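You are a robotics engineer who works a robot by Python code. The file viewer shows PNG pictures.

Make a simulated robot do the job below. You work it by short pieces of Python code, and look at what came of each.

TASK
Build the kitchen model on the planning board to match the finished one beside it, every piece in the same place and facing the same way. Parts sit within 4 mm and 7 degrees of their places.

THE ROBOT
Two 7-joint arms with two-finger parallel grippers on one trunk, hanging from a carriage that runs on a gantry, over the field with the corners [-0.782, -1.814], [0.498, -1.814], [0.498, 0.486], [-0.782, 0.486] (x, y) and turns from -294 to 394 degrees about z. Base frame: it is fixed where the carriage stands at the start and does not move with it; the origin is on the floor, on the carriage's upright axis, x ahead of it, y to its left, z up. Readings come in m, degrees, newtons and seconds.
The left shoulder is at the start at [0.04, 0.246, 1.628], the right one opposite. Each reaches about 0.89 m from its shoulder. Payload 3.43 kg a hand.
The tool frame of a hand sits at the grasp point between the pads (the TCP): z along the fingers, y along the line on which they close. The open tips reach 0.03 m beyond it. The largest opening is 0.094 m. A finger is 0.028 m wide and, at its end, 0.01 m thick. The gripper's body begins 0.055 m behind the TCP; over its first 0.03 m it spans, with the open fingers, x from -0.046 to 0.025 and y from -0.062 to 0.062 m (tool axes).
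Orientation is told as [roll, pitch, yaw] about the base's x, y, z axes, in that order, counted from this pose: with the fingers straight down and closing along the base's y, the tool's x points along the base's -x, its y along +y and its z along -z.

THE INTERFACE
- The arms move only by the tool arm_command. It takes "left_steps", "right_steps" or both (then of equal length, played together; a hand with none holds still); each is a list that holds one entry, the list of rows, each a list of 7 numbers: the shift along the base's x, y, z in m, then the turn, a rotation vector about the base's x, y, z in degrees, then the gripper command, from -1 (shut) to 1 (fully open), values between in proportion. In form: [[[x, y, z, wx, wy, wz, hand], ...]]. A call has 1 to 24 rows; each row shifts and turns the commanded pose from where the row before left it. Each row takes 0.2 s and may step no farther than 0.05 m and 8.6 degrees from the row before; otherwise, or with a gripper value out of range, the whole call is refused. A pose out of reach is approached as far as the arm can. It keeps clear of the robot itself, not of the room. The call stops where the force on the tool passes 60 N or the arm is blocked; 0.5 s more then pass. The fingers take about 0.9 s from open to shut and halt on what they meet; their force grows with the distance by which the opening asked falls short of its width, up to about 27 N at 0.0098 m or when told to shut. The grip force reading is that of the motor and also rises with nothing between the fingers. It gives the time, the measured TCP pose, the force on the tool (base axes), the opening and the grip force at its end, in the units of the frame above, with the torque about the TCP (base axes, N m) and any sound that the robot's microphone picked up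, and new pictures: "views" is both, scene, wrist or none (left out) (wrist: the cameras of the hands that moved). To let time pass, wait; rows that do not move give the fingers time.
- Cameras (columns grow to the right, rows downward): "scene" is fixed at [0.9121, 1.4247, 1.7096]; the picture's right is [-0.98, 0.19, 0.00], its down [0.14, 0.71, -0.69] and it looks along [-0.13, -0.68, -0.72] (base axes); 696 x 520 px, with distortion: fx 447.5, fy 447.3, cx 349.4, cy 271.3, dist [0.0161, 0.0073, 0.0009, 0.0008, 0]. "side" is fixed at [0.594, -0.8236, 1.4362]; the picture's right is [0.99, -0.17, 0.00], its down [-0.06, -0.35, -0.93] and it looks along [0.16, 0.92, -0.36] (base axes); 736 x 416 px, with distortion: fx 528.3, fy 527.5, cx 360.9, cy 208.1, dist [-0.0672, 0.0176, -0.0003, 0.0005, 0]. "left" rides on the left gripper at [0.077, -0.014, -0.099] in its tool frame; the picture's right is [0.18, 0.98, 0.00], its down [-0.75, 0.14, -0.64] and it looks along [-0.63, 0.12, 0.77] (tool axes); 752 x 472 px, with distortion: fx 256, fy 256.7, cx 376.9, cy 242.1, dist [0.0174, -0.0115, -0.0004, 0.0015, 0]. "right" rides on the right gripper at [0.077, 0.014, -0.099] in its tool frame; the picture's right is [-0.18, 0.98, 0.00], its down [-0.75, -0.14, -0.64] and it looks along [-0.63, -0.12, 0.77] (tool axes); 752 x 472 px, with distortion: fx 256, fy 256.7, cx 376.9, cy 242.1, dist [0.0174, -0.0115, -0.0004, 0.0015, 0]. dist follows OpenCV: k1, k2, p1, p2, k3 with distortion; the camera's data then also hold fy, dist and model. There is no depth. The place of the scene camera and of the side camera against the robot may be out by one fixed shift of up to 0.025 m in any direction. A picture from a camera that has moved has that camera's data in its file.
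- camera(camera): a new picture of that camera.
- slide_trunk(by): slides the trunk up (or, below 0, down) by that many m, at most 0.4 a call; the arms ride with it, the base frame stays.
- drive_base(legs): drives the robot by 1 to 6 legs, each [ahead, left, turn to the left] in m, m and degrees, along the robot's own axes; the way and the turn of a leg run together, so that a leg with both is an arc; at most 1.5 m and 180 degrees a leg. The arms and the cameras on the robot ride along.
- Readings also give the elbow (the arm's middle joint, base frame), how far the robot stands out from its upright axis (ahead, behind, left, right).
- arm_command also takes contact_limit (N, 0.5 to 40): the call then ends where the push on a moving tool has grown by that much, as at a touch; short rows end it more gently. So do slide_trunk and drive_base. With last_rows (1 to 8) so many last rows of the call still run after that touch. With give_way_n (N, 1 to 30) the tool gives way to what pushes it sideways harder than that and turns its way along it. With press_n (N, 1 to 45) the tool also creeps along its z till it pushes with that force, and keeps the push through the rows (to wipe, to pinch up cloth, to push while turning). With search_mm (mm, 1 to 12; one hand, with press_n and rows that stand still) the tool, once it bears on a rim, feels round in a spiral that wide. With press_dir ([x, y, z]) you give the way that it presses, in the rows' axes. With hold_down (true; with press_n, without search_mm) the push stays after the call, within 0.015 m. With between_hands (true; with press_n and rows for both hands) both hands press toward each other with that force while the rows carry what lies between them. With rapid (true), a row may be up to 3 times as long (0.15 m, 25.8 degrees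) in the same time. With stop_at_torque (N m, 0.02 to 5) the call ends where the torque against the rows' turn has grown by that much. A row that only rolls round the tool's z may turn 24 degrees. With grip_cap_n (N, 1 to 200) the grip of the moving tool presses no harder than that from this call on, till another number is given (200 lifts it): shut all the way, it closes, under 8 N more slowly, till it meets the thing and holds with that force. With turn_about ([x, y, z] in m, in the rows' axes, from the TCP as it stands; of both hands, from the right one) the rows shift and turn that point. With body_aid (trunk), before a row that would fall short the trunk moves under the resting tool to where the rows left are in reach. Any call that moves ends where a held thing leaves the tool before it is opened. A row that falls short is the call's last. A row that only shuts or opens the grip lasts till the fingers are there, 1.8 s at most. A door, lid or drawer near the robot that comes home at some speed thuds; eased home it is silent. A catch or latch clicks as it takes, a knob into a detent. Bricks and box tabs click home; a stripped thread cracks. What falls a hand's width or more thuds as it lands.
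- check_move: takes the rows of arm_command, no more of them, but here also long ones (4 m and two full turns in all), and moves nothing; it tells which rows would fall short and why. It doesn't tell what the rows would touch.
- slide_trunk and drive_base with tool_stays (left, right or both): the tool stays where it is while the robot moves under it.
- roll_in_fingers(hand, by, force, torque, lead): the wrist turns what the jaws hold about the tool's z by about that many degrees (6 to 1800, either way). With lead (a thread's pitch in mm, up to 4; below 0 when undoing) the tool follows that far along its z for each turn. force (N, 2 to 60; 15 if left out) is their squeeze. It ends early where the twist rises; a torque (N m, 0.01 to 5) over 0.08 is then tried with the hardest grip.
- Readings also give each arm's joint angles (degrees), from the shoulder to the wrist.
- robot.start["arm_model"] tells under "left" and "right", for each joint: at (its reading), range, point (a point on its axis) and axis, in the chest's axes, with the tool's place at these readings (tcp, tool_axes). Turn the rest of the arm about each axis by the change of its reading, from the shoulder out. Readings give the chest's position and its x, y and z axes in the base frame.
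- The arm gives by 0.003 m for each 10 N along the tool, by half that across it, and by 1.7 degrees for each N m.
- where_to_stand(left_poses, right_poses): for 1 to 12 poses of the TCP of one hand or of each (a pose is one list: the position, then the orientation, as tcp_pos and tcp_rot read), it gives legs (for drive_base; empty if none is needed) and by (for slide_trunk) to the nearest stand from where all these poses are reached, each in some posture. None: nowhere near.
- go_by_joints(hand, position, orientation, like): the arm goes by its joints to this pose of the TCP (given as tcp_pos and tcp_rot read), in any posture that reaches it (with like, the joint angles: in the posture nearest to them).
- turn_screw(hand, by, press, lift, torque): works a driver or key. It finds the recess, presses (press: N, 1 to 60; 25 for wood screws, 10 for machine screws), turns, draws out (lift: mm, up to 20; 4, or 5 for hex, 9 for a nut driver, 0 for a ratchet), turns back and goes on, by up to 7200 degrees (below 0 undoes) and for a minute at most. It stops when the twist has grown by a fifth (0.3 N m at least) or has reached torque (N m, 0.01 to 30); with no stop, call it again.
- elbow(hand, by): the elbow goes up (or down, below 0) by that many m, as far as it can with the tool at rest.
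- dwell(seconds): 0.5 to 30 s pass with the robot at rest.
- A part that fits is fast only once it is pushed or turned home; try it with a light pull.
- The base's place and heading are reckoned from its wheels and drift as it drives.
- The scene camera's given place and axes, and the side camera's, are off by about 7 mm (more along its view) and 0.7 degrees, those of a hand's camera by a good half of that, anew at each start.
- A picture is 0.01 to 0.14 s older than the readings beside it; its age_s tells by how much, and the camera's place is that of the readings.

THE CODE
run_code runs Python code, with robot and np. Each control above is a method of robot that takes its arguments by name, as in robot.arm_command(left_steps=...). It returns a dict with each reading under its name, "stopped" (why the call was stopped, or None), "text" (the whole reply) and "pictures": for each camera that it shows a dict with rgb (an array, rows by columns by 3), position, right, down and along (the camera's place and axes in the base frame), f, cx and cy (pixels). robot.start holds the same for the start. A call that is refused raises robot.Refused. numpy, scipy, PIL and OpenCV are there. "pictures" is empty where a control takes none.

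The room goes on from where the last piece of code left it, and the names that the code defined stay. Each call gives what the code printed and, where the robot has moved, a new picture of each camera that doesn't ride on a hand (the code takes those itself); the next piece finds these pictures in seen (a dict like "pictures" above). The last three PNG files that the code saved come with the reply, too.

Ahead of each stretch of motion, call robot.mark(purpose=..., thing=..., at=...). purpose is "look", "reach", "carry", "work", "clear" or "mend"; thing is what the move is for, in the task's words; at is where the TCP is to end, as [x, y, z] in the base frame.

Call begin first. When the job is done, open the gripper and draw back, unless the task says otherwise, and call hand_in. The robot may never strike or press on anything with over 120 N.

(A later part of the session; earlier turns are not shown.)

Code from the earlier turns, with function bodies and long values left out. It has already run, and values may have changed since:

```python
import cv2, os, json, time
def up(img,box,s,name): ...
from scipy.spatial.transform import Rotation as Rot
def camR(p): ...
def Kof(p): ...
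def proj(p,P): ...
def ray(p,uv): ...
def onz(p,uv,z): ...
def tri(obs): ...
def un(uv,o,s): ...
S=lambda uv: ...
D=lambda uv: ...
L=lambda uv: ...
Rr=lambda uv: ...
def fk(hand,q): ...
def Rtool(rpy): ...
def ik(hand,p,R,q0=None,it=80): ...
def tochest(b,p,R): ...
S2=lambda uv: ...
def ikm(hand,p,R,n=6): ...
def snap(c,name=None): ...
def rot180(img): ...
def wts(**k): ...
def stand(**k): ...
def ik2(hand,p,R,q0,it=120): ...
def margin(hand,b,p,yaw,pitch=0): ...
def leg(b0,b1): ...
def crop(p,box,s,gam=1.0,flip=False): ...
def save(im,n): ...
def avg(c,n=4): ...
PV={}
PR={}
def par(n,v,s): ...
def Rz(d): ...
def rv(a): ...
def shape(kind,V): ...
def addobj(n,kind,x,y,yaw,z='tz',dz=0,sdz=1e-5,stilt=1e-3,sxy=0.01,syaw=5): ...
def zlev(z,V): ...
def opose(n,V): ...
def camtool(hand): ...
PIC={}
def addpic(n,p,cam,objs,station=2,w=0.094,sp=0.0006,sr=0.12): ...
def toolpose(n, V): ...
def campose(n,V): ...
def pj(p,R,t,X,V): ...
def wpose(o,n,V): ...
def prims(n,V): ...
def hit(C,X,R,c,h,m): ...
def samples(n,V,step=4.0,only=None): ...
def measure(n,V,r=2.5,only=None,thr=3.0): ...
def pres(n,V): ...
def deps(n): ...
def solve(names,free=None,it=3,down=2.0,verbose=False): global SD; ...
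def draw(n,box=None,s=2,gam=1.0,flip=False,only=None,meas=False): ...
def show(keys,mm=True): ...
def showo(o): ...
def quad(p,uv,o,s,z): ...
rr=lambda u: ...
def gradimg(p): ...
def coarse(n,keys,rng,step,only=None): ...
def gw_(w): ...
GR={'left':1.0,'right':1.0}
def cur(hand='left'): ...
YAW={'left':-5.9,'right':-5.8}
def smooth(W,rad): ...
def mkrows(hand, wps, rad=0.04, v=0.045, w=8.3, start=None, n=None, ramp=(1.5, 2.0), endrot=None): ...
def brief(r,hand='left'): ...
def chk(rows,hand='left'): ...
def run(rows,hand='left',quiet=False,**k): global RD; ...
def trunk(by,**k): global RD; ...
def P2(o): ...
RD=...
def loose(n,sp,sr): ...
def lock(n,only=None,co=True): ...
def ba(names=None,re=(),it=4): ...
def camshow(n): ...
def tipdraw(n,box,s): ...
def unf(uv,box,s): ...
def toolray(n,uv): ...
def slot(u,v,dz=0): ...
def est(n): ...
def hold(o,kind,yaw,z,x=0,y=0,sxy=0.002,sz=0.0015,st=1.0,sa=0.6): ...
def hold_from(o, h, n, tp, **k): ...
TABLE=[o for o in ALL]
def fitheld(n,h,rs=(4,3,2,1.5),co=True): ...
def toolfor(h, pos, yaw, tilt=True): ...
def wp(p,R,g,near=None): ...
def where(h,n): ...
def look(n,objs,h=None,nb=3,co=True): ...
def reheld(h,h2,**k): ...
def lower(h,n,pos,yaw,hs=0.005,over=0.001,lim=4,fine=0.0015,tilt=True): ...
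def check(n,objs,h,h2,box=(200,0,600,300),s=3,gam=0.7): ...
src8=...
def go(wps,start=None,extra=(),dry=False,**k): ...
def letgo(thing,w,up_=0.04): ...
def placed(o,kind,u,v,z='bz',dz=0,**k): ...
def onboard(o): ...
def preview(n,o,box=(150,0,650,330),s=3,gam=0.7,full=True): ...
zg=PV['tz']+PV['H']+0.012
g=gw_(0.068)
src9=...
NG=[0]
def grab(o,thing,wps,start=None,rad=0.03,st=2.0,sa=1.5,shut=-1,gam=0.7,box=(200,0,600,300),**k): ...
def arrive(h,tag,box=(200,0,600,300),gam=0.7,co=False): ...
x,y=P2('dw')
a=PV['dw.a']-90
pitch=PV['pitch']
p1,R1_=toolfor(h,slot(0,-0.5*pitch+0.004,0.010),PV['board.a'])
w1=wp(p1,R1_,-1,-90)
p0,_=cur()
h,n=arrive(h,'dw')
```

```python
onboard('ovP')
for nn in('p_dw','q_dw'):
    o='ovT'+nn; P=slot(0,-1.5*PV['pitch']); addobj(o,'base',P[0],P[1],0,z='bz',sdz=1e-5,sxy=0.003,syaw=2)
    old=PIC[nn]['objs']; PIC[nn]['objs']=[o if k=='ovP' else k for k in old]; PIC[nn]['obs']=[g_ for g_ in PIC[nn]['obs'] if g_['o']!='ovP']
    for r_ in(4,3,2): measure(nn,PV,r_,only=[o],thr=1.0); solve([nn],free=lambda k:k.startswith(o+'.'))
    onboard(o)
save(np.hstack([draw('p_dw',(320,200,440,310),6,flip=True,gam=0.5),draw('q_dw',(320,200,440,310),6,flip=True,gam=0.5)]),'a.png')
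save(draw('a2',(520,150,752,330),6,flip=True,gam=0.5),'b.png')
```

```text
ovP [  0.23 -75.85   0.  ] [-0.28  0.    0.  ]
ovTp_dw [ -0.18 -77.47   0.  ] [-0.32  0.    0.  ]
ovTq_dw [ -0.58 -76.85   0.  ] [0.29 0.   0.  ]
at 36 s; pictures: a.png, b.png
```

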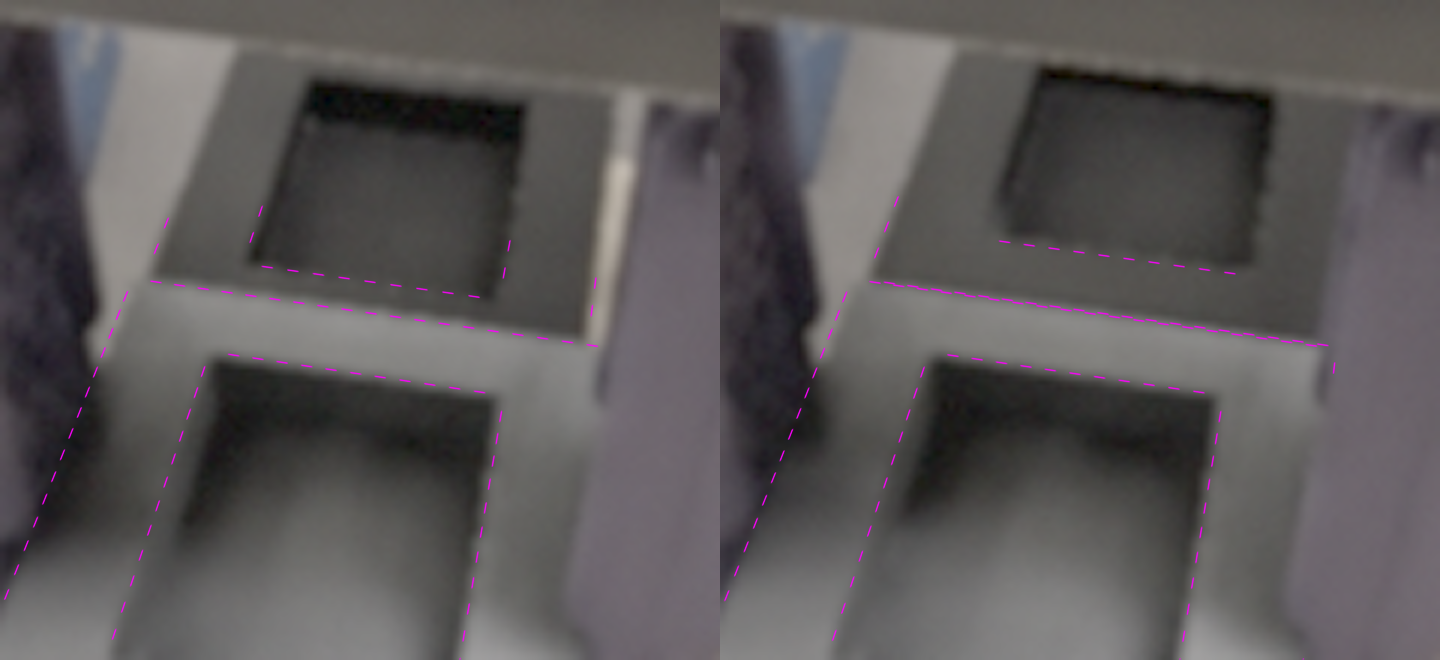

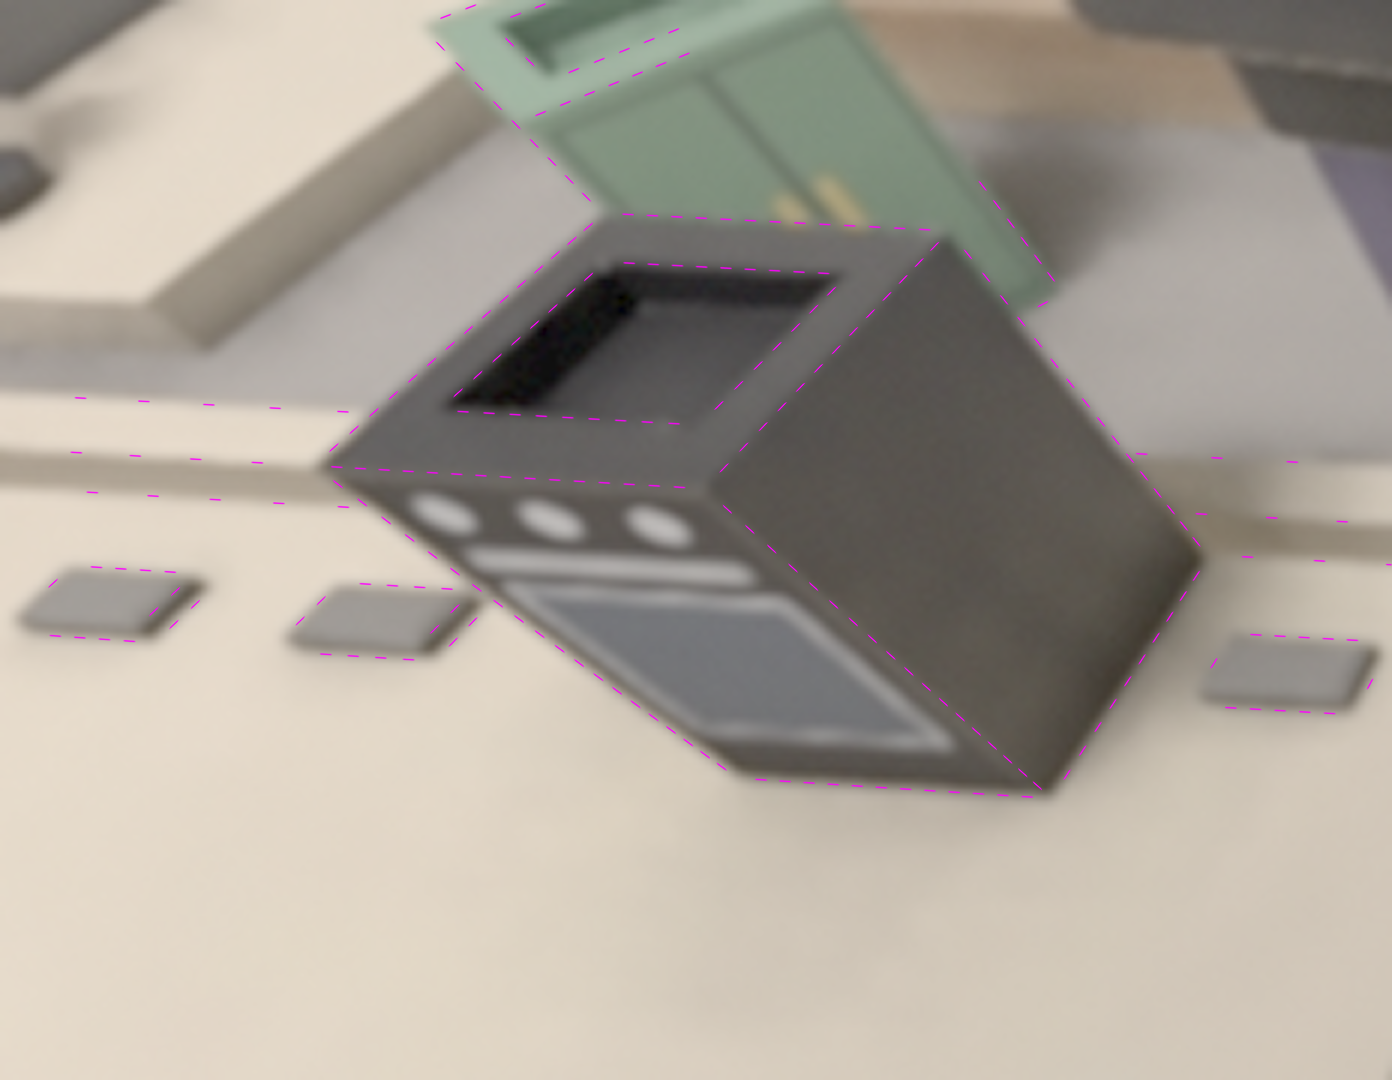

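```python
for nn in('p_dw','q_dw'):
    PIC[nn]['objs']=[k if not k.startswith('ovT') else 'ovP' for k in PIC[nn]['objs']]; PIC[nn]['obs']=[g_ for g_ in PIC[nn]['obs'] if not g_['o'].startswith('ovT')]
pq,Rq=est('q_dw')
letgo('dishwasher unit',0.066); placed('dwP','base',0,-0.5*PV['pitch'])
x,y=P2('gb'); a=PV['gb.a']-90; zg=PV['tz']+PV['H']+0.0135; g=gw_(0.066)
h,n=grab('gb','green base unit',[[x-0.03,y-0.01,0.945,a-12,g],[x,y,0.925,a,g],[x,y,zg,a,g]],start=(pq+[0,0,0.04],Rq),rad=0.02)
assert 0.044<RD['left_grip_width']<0.050
pitch=PV['pitch']; p1,R1_=toolfor(h,slot(0,0.5*pitch+0.004,0.010),PV['board.a']); w1=wp(p1,R1_,-1,-90); p0,_=est(n)
robot.mark(purpose='carry',thing='green base unit',at=list(p1-[0,0.004,0.010]))
go([[p0[0]-0.003,p0[1]+0.004,0.922,YAW['left']-10,-1],[0.845,0.728,0.922,-88,-1],[p1[0]+0.012,p1[1]+0.004,0.918]+w1[3:],w1],rad=0.02,start=est(n))
h,n=arrive(h,'gb')
```

```text
t 41.3 pos [0.8816, 0.6997, 0.8849] rot [-0.1, 0.1, -33.6] F [-0.8, 0.5, 0.3] T [-0.01, 0.03, 0.01] w 0.0473 27.1 q [-3.1, 7.1, 29.9, 71.9, -24.6, -71.3, -34.1] trunk 0.08 stop None
  > left joints allow a turn about the tool's z of: [270.0, -360.0]
gbH2.x=0.91±0.11 gbH2.y=0.12±0.19 gbH2.z=-84.87±0.19 gbH2.a=89.68±0.19 gbH2.rx=-0.06±0.16 gbH2.ry=0.01±0.10
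t 43.7 pos [0.7849, 0.716, 0.9118] rot [-0.3, -0.1, -89.5] F [-0.3, -0.5, -0.6] T [0.03, -0.06, 0.02] w 0.0473 27.6 q [-17.8, 10.8, 33.6, 85.4, -54.6, -67.2, -61.8] trunk 0.08 stop None
  > left joints allow a turn about the tool's z of: [170.0, -180.0]
gbH2p.x=0.80±0.13 gbH2p.y=0.13±0.18 gbH2p.z=-85.01±0.16 gbH2p.a=89.88±0.17 gbH2p.rx=-0.12±0.16 gbH2p.ry=0.14±0.09
piece on board [ 1.2279 28.6494 10.7321] [ 0.252   0.4666 -0.0392]
at 44 s; pictures: scene, side, b.png, a.png
```

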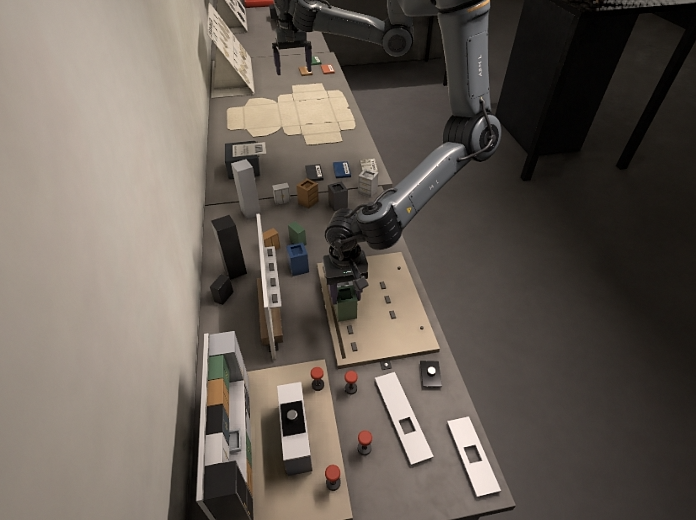

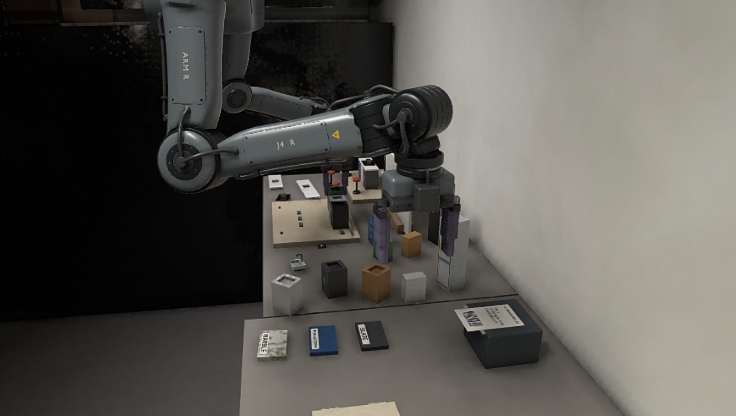

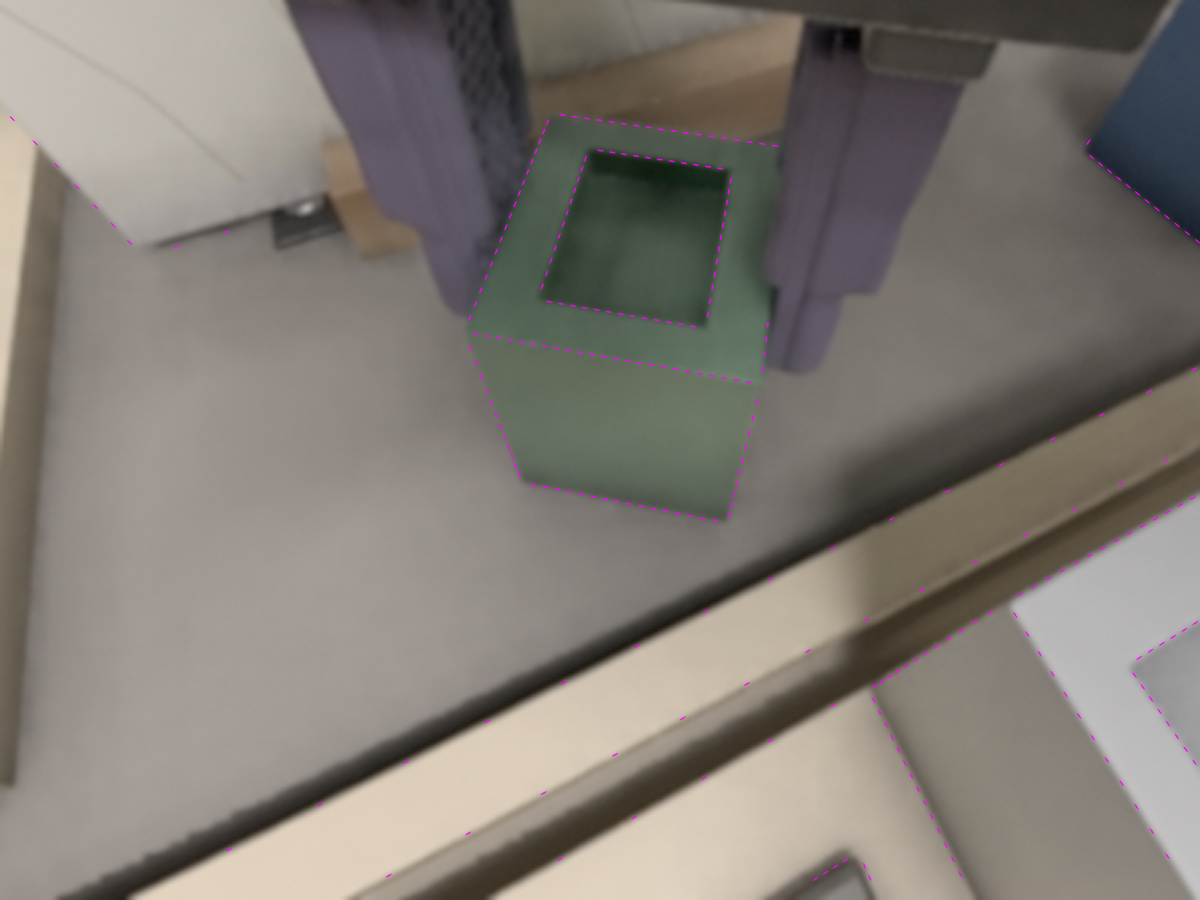

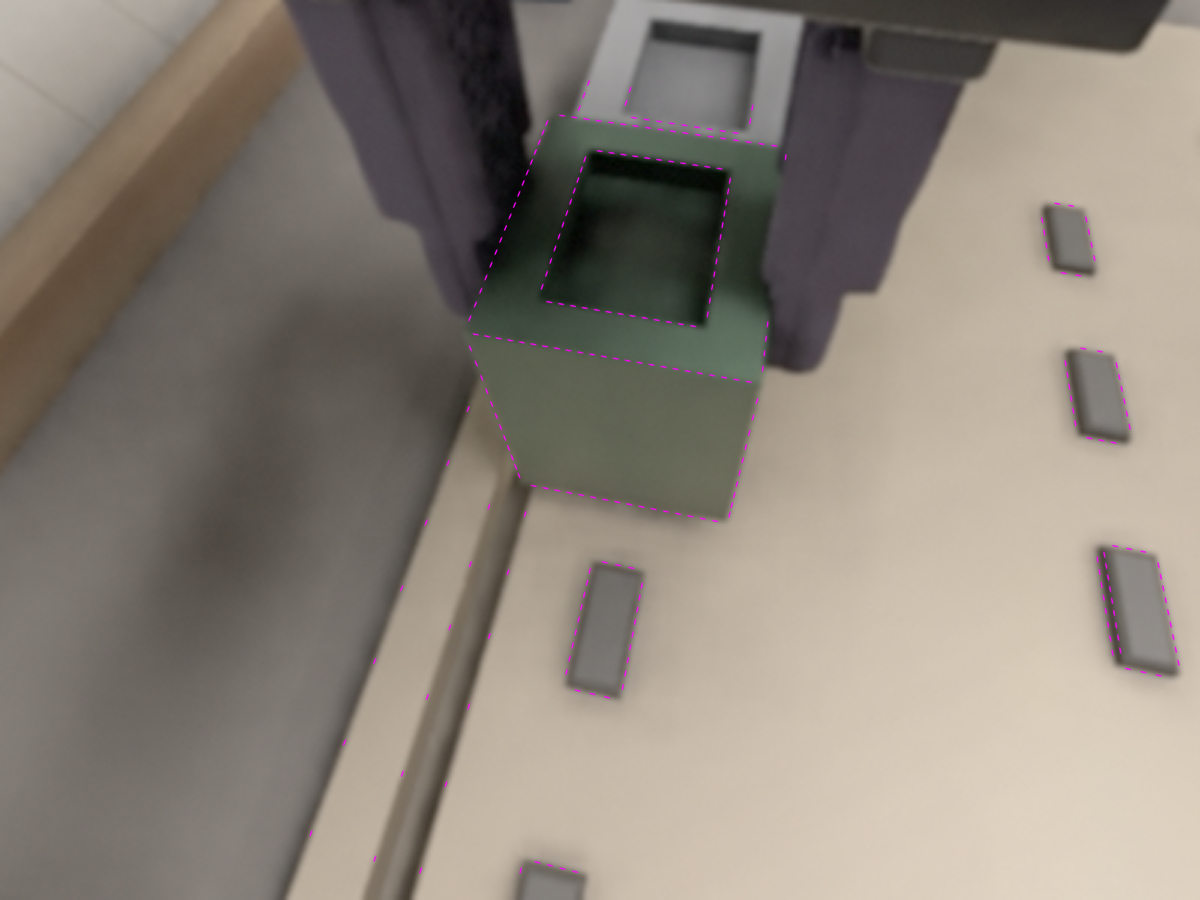

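```python
def seated(h,n,u,v,z=0,tz_=1.3,txy=1.6):
    P,e=where(h,n); ok=abs(P[0]-u*1000)<txy and abs(P[1]-v*1000)<txy and P[2]-z*1000<tz_ and np.abs(e).max()<1.5
    assert ok,'not seated'
pitch=PV['pitch']
lower(h,n,slot(0,0.5*pitch),PV['board.a'])
check('q_gb',TABLE,h,h+'q'); os.replace('a.png','c.png'); seated(h+'q','q_gb',0,0.5*pitch)
pq,Rq=est('q_gb')
letgo('green base unit',0.066); placed('gbP','base',0,0.5*pitch)
ba(it=3)
x,y=P2('od'); a=PV['od.a']-90; zg=PV['tz']+PV['H']+0.0125; g=gw_(0.068)
h,n=grab('od','orange drawer unit',[[pq[0],pq[1]-0.05,0.96,-92,g],[x,y+0.03,0.96,a+3,g],[x,y,0.925,a,g],[x,y,zg,a,g]],start=(pq+[0,0,0.04],Rq),rad=[0.03,0.03,0.02])
assert 0.044<RD['left_grip_width']<0.050
pitch=PV['pitch']; p1,R1_=toolfor(h,slot(0,1.5*pitch+0.004,0.010),PV['board.a']); w1=wp(p1,R1_,-1,-90); p0,_=est(n)
robot.mark(purpose='carry',thing='orange drawer unit',at=list(p1-[0,0.004,0.010]))
go([[p0[0],p0[1],0.992,YAW['left']+3,-1],[p1[0],p1[1]+0.022,0.992,w1[3],-1],[p1[0],p1[1]+0.003,0.94]+w1[3:],w1],rad=[0.04,0.025,0.02],start=est(n))
h,n=arrive(h,'od')
```

```text
correction [-1.9128 -3.174  -5.7311] [ 0.0406 -0.4665 -0.2522] seat z 0.9004
t 46.0 pos [0.7837, 0.7123, 0.9007] rot [0.2, 0.1, -90.1] F [-0.5, -0.1, 0.7] T [-0.03, 0.0, 0.01] w 0.0473 27.0 q [-19.1, 11.9, 30.5, 84.6, -50.5, -64.5, -63.1] trunk 0.08 stop stopped in row 6 (left hand): the force on the tool changed by as much as was asked; the commanded pose now lies on the row's line, as far along as the tool got
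  > left joints allow a turn about the tool's z of: [170.0, -160.0]
  > stopped in row 6 (left hand): the force on the tool changed by as much as was asked; the commanded pose now lies on the row's line, as far along as the tool got
gbH2pq.x=1.02±0.09 gbH2pq.y=0.28±0.17 gbH2pq.z=-85.12±0.16 gbH2pq.a=90.01±0.17 gbH2pq.rx=-0.01±0.15 gbH2pq.ry=0.03±0.08
piece on board [-0.3905 26.298  -0.1094] [-0.0478 -0.1024  0.1547]
t 52.2 pos [0.8169, 0.2123, 0.8841] rot [0.4, -0.1, -139.4] F [-0.2, -0.3, -1.2] T [-0.01, -0.03, 0.01] w 0.0476 27.6 q [13.8, 0.6, -53.2, 63.0, -31.1, -67.5, -51.8] trunk 0.08 stop None
  > left joints allow a turn about the tool's z of: [210.0, -110.0]
odH3.x=0.96±0.14 odH3.y=-0.35±0.22 odH3.z=-84.33±0.16 odH3.a=89.98±0.18 odH3.rx=-0.70±0.19 odH3.ry=0.06±0.11
t 56.6 pos [0.7807, 0.7688, 0.9114] rot [0.7, 0.1, -90.2] F [-0.2, -0.3, -0.3] T [-0.02, 0.02, -0.01] w 0.0476 26.6 q [-12.3, 4.6, 48.0, 82.2, -43.8, -71.8, -88.7] trunk 0.08 stop None
  > left joints allow a turn about the tool's z of: [170.0, -360.0]
odH3p.x=0.81±0.16 odH3p.y=-0.16±0.16 odH3p.z=-84.14±0.16 odH3p.a=90.19±0.16 odH3p.rx=-0.55±0.13 odH3p.ry=0.14±0.11
piece on board [-2.173  81.6662 10.945 ] [-0.1035 -0.087   0.3631]
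at 57 s; pictures: scene, side, c.png, b.png, a.png
```

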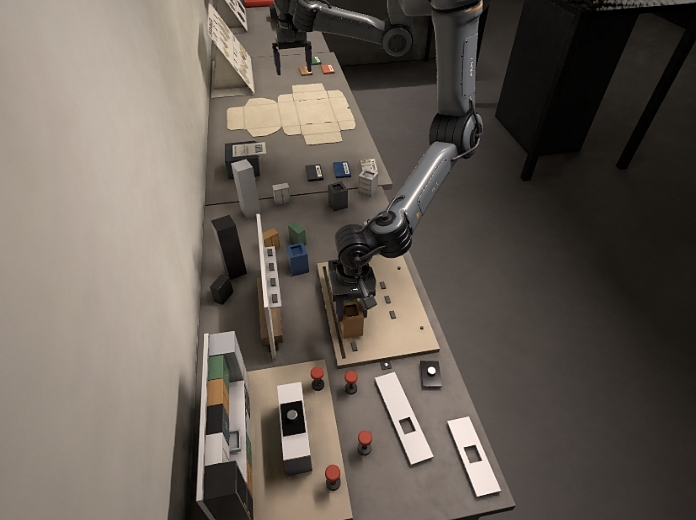

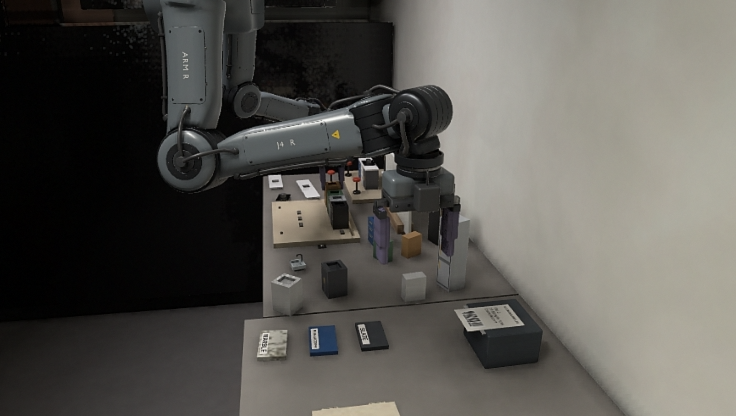

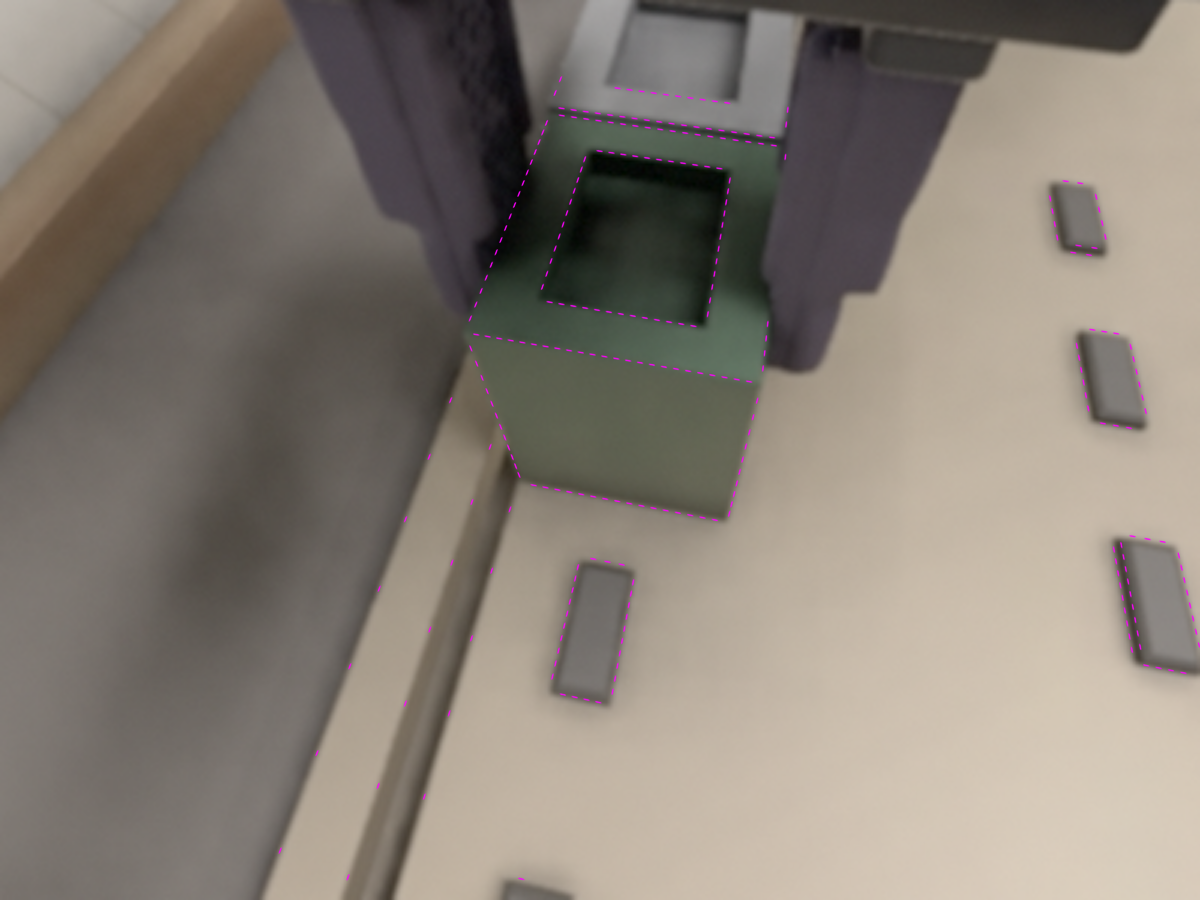

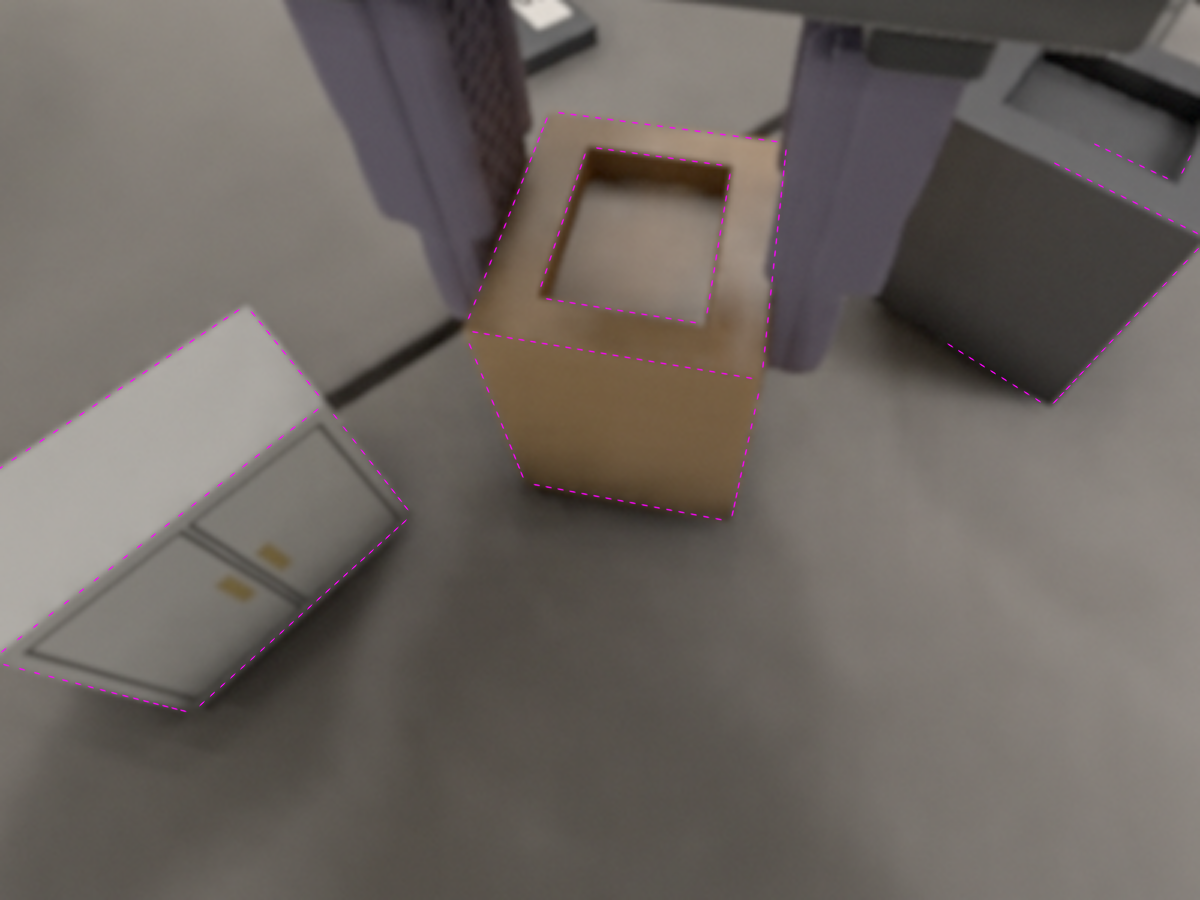

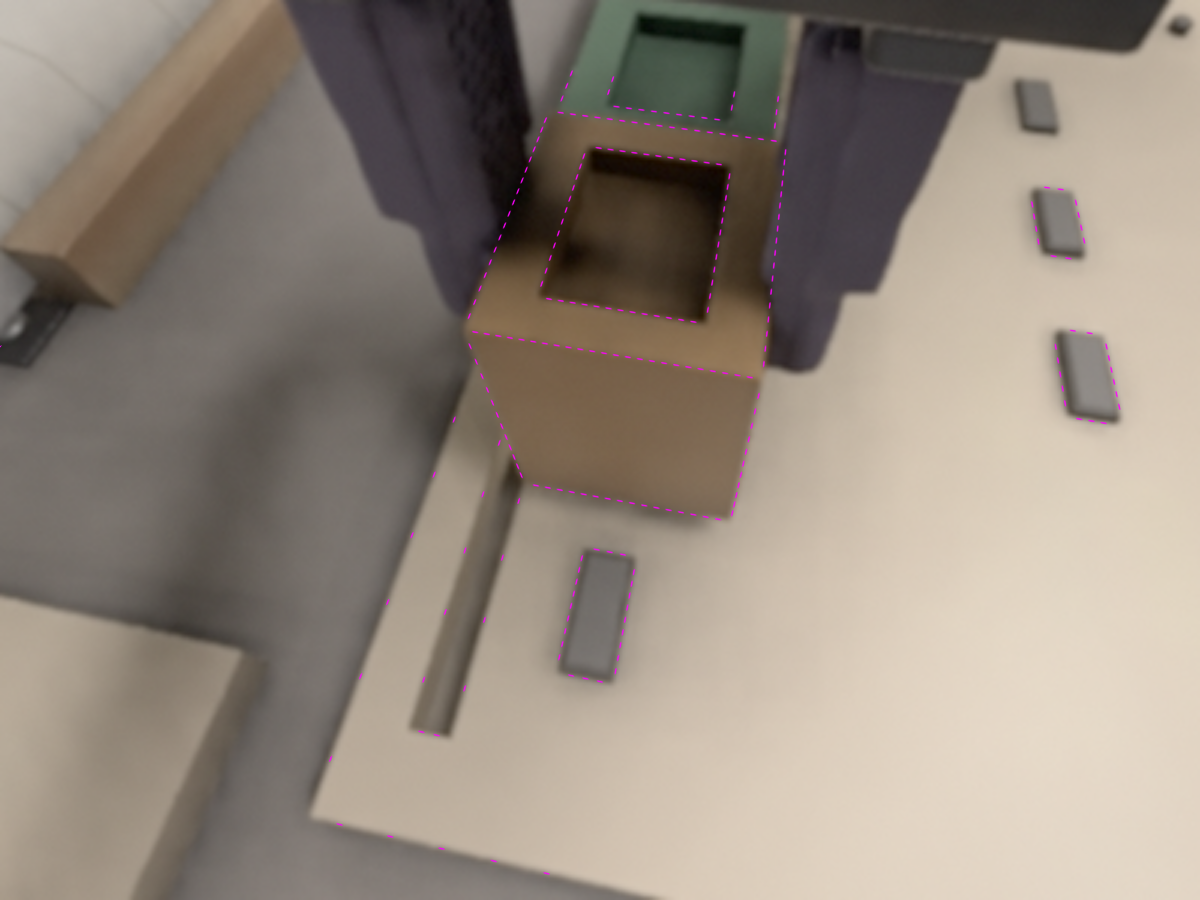

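```python
pitch=PV['pitch']
lower(h,n,slot(0,1.5*pitch),PV['board.a'])
check('q_od',TABLE,h,h+'q'); seated(h+'q','q_od',0,1.5*pitch)
def dry(wps):
    p,R=cur(); yw=YAW['left']; rows=[]; pit=0
    for q in wps:
        pt=q[4] if len(q)>4 else 0
        m=max(1,int(np.ceil(abs(q[3]-yw)/100)))
        for i in range(m):
            Rn=Rot.from_euler('ZYX',[yw+(q[3]-yw)*(i+1)/m,pit+(pt-pit)*(i+1)/m,0],degrees=True)
            rows.append([float(v) for v in [*((np.array(q[:3])-p)/m),*(Rn*R.inv()).as_rotvec(degrees=True),GR['left']]]); R=Rn
        p=np.array(q[:3]); yw=q[3]; pit=pt
    try: print(len(rows),robot.check_move(left_steps=[rows])['text'])
    except Exception as e: print('ERR',e)
I=[slot(PV['ix'],(i-1)*pitch) for i in range(3)]
def leg_(o,yw,Ip,yp,zc=0.99):
    x,y=P2(o); return [[x,y,0.96,yw],[x,y,0.884,yw],[x,y,zc,yw],[Ip[0],Ip[1],zc,yp],[Ip[0],Ip[1],0.9,yp],[Ip[0],Ip[1],0.95,yp]]
up0=[[0.783,0.763,0.95,-90]]
print('A');dry(up0+leg_('bl',-82,I[2],-90)+leg_('wd',-39.6,I[1],90)+leg_('dg',102.7,I[0],90))
print('B');dry(up0+leg_('dg',-77,I[0],-90)+leg_('wd',-219.6,I[1],-90)+leg_('bl',-82,I[2],-90))
print('C');dry(up0+leg_('dg',-77,I[0],-90)+leg_('wd',-39.6,I[1],90)+leg_('bl',97.7,I[2],90))
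print('D');dry(up0+leg_('bl',-82,I[2],-90)+leg_('dg',-77,I[0],-90)+leg_('wd',-39.6,I[1],90))
```

```text
correction [ 2.3045 -4.605  -5.9488] [-0.3631  0.087   0.1033] seat z 0.9002
t 58.6 pos [0.783, 0.764, 0.9017] rot [0.7, 0.1, -89.9] F [-0.6, -0.2, 1.5] T [-0.02, 0.06, 0.02] w 0.0476 27.2 q [-12.7, 5.5, 45.4, 80.3, -41.4, -69.9, -88.5] trunk 0.079 stop stopped in row 6 (left hand): the force on the tool changed by as much as was asked; the commanded pose now lies on the row's line, as far along as the tool got
  > left joints allow a turn about the tool's z of: [170.0, -360.0]
  > stopped in row 6 (left hand): the force on the tool changed by as much as was asked; the commanded pose now lies on the row's line, as far along as the tool got
odH3pq.x=0.97±0.09 odH3pq.y=-0.09±0.16 odH3pq.z=-84.38±0.14 odH3pq.a=90.16±0.15 odH3pq.rx=-0.51±0.13 odH3pq.ry=0.11±0.07
piece on board [ 0.0926 76.8417 -0.1784] [ 0.2022 -0.0478  0.2668]
A
20 left hand would fall short: row 12 (row 12: the arm would meet the robot's body; short by 0.114 m and 29.0 degrees; another posture of the arm reaches the last pose; with body_aid the robot looks for a place from which the rows are in reach)
B
21 every row is in reach
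C
20 left hand would fall short: row 12, 18 (row 12: the arm would meet the robot's body; short by 0.155 m and 40.0 degrees; another posture of the arm reaches the last pose; with body_aid the robot looks for a place from which the rows are in reach)
D
20 left hand would fall short: row 18 (row 18: the arm would meet the robot's body; short by 0.154 m and 40.0 degrees; another posture of the arm reaches the last pose; with body_aid the robot looks for a place from which the rows are in reach)
at 59 s; pictures: scene, side, a.png
```

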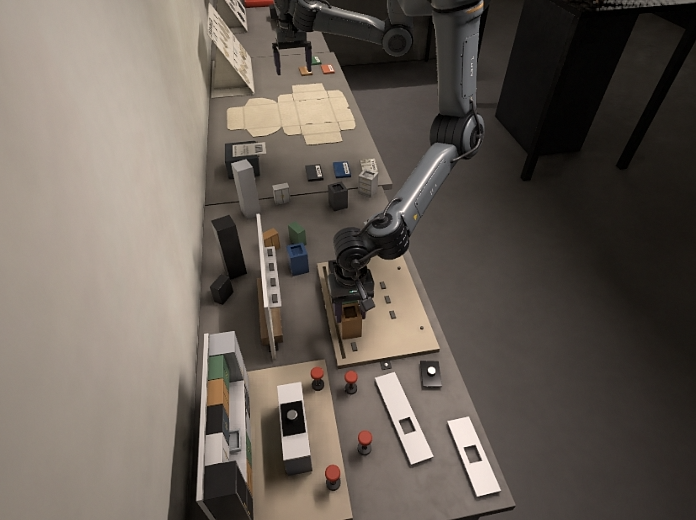

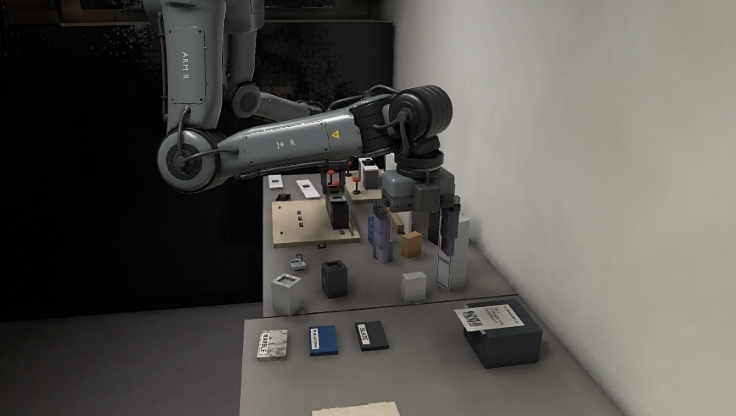

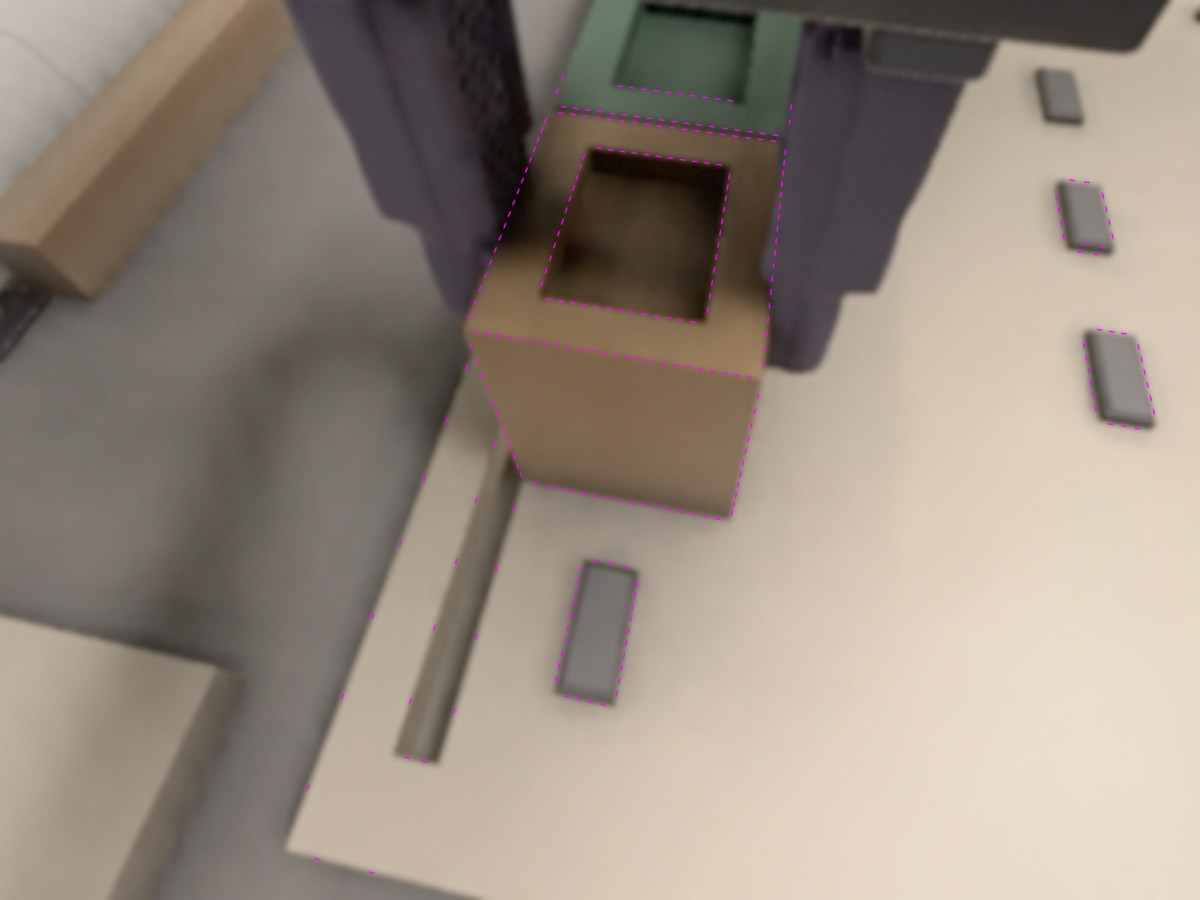

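```python
pq,Rq=est('q_od')
letgo('orange drawer unit',0.066); placed('odP','base',0,1.5*pitch)
x,y=P2('dg'); a=PV['dg.a']-90; zg=PV['tz']+PV['H']+0.0125; g=gw_(0.068)
h,n=grab('dg','grey island unit',[[pq[0]-0.005,pq[1]-0.05,0.955,-89,g],[x,y+0.03,0.955,a-1,g],[x,y,0.925,a,g],[x,y,zg,a,g]],start=(pq+[0,0,0.04],Rq),rad=[0.03,0.03,0.02])
assert 0.044<RD['left_grip_width']<0.050
p1,R1_=toolfor(h,slot(PV['ix'],PV['iy']-pitch,0.010),PV['board.a']); w1=wp(p1,R1_,-1,-90); p0,_=est(n)
robot.mark(purpose='carry',thing='grey island unit',at=list(p1-[0,0,0.010]))
go([[p0[0],p0[1],0.95,YAW['left']-1,-1],[p1[0],p1[1],0.95]+w1[3:],w1],rad=[0.04,0.03],start=est(n))
h,n=arrive(h,'dg')
```

```text
t 64.9 pos [0.7221, 0.2453, 0.8857] rot [-0.1, -0.4, -77.8] F [0.3, -1.3, 0.0] T [-0.02, 0.02, 0.01] w 0.0474 27.2 q [-6.3, 5.3, -52.2, 81.3, 5.2, -72.8, -24.5] trunk 0.079 stop None
  > left joints allow a turn about the tool's z of: [280.0, -80.0]
dgH4.x=-1.83±0.13 dgH4.y=0.35±0.21 dgH4.z=-85.42±0.17 dgH4.a=90.20±0.19 dgH4.rx=-0.07±0.18 dgH4.ry=0.52±0.11
t 67.9 pos [0.6702, 0.6341, 0.911] rot [0.2, -0.5, -90.5] F [0.3, -0.2, -0.8] T [-0.02, 0.02, 0.0] w 0.0474 26.9 q [-40.9, 9.8, 19.7, 103.2, -42.0, -58.5, -56.2] trunk 0.079 stop None
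  > left joints allow a turn about the tool's z of: [170.0, -60.0]
dgH4p.x=-1.69±0.09 dgH4p.y=0.30±0.16 dgH4p.z=-85.65±0.14 dgH4p.a=90.12±0.15 dgH4p.rx=-0.06±0.14 dgH4p.ry=0.48±0.08
piece on board [-113.076   -50.8497    9.1242] [-0.4813  0.2572  0.1304]
at 68 s; pictures: scene, side, b.png, a.png
```

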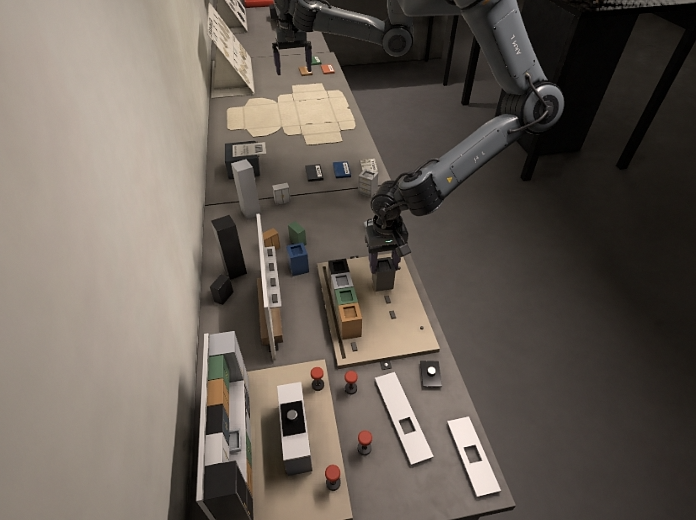

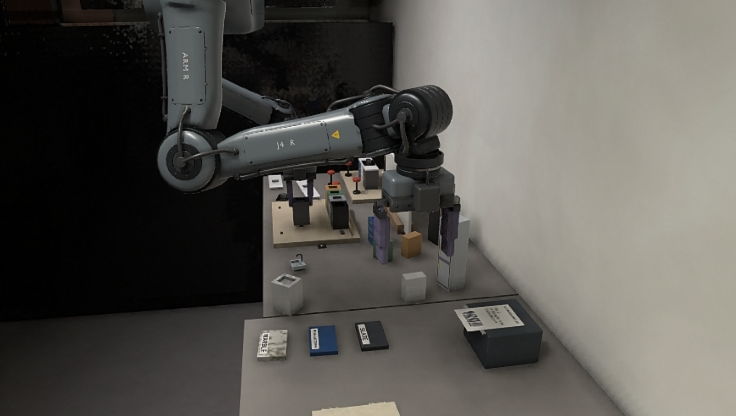

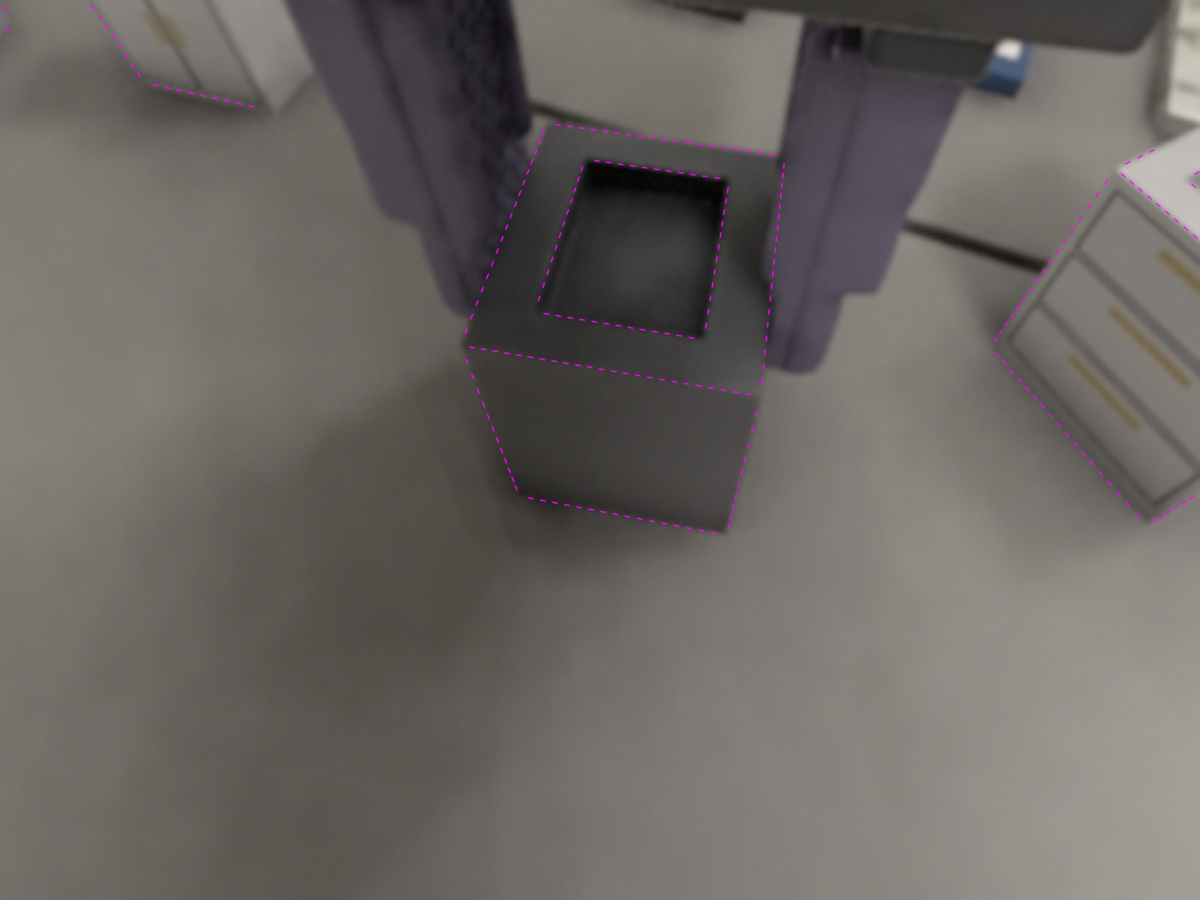

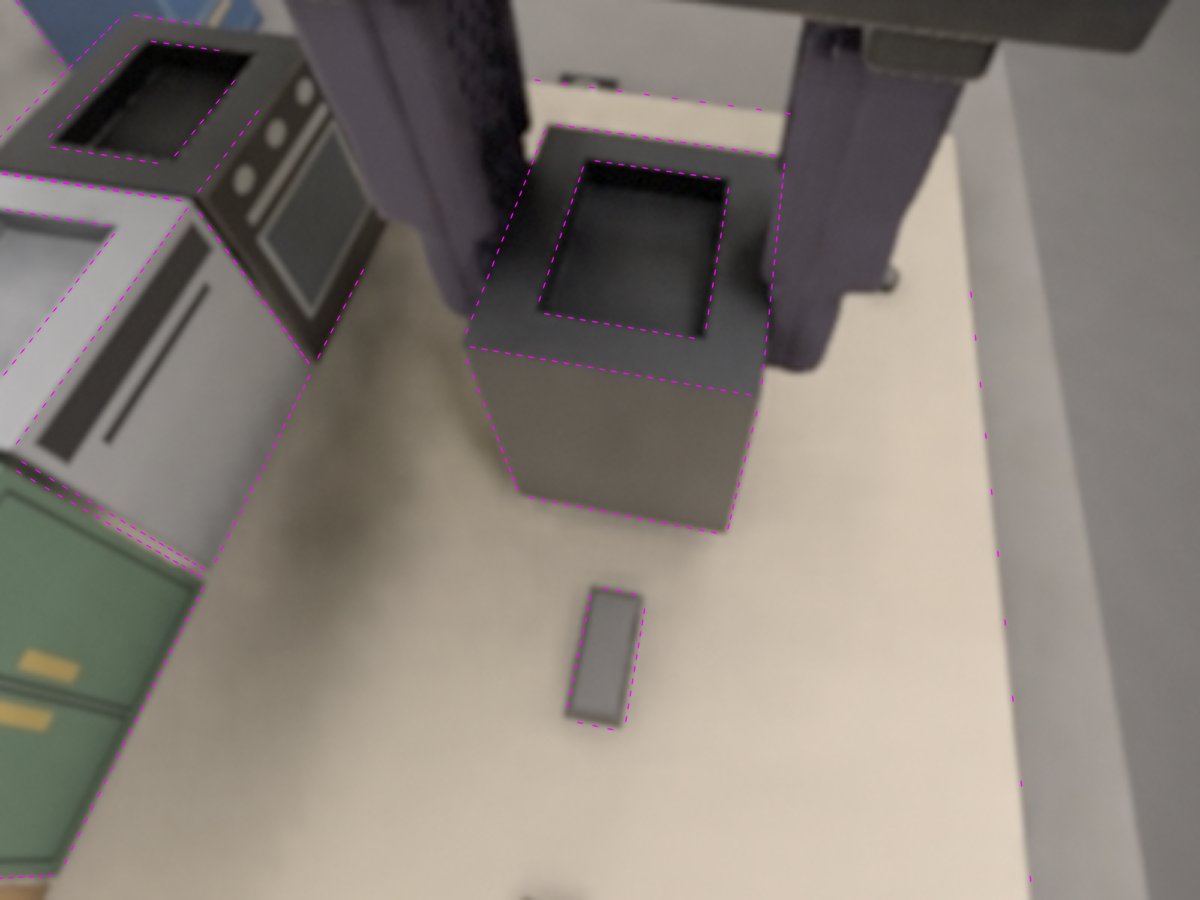

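```python
t0=time.time()
for o in('ovP','dwP','gbP','odP'):
    for k in 'xy': PR[f'{o}.{k}']=(PR[f'{o}.{k}'][0],0.002)
ba(it=3)
for nn in list(PIC)[8:]: measure(nn,PV,2.0,thr=2.0)
solve(list(PIC),it=4,verbose=True); print(time.time()-t0)
for o in('ovP','dwP','gbP','odP'): onboard(o)
camshow('left'); showo('board'); show(['ix','iy','pitch','sd','sw','sh','D','W','H','rd','rw','slx','sld','bt','tz'])
print(where(h,n)); save(draw(n,(200,0,752,330),3,flip=True,gam=0.7),'a.png')
```

```text
sc0 801 med 0.37 | sd0 539 med 0.5 | L0 426 med 0.46 | R0 354 med 0.39 | L1 687 med 0.39 | R1 655 med 0.47 | L3 384 med 0.57 | R3 316 med 0.58 | a1 460 med 0.6 | g1 333 med 0.44 | p1 466 med 0.37 | q1 474 med 0.34 | a2 761 med 0.6 | g_dw1 745 med 0.5 | p_dw 536 med 0.53 | q_dw 567 med 0.51 | g_gb2 570 med 0.85 | p_gb 311 med 0.33 | q_gb 330 med 0.27 | g_od3 391 med 0.48 | p_od 329 med 0.39 | q_od 353 med 0.4 | g_dg4 343 med 0.47 | p_dg 678 med 0.59 | 
3.6101365089416504
ovP [  0.09 -76.27   0.  ] [-0.27  0.    0.  ]
dwP [  0.34 -26.11   0.  ] [0.24 0.   0.  ]
gbP [-0.48 25.72  0.  ] [-0.24  0.    0.  ]
odP [-0.04 76.66  0.  ] [0.09 0.   0.  ]
left.tx=0.57±0.24 left.rx=0.13±0.03 left.ty=-2.62±0.22 left.ry=1.00±0.04 left.tz=0.91±0.35 left.rz=0.19±0.04 left.f=-0.29±0.63
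board.x=783.09±0.24 board.y=686.78±0.24 board.a=-0.01±0.05
ix=-115.19±0.10 iy=0.02±0.08 pitch=51.06±0.05 sd=11.95±0.06 sw=23.86±0.10 sh=3.47±0.07 D=47.77±0.04 W=49.89±0.04 H=71.57±0.07 rd=27.99±0.03 rw=34.07±0.04 slx=28.93±0.06 sld=8.98±0.06 bt=16.06±0.06 tz=800.18±0.37
(array([-113.5947,  -50.7756,    9.4852]), array([-0.3712,  0.0726, -0.0012]))
at 68 s; pictures: a.png
```

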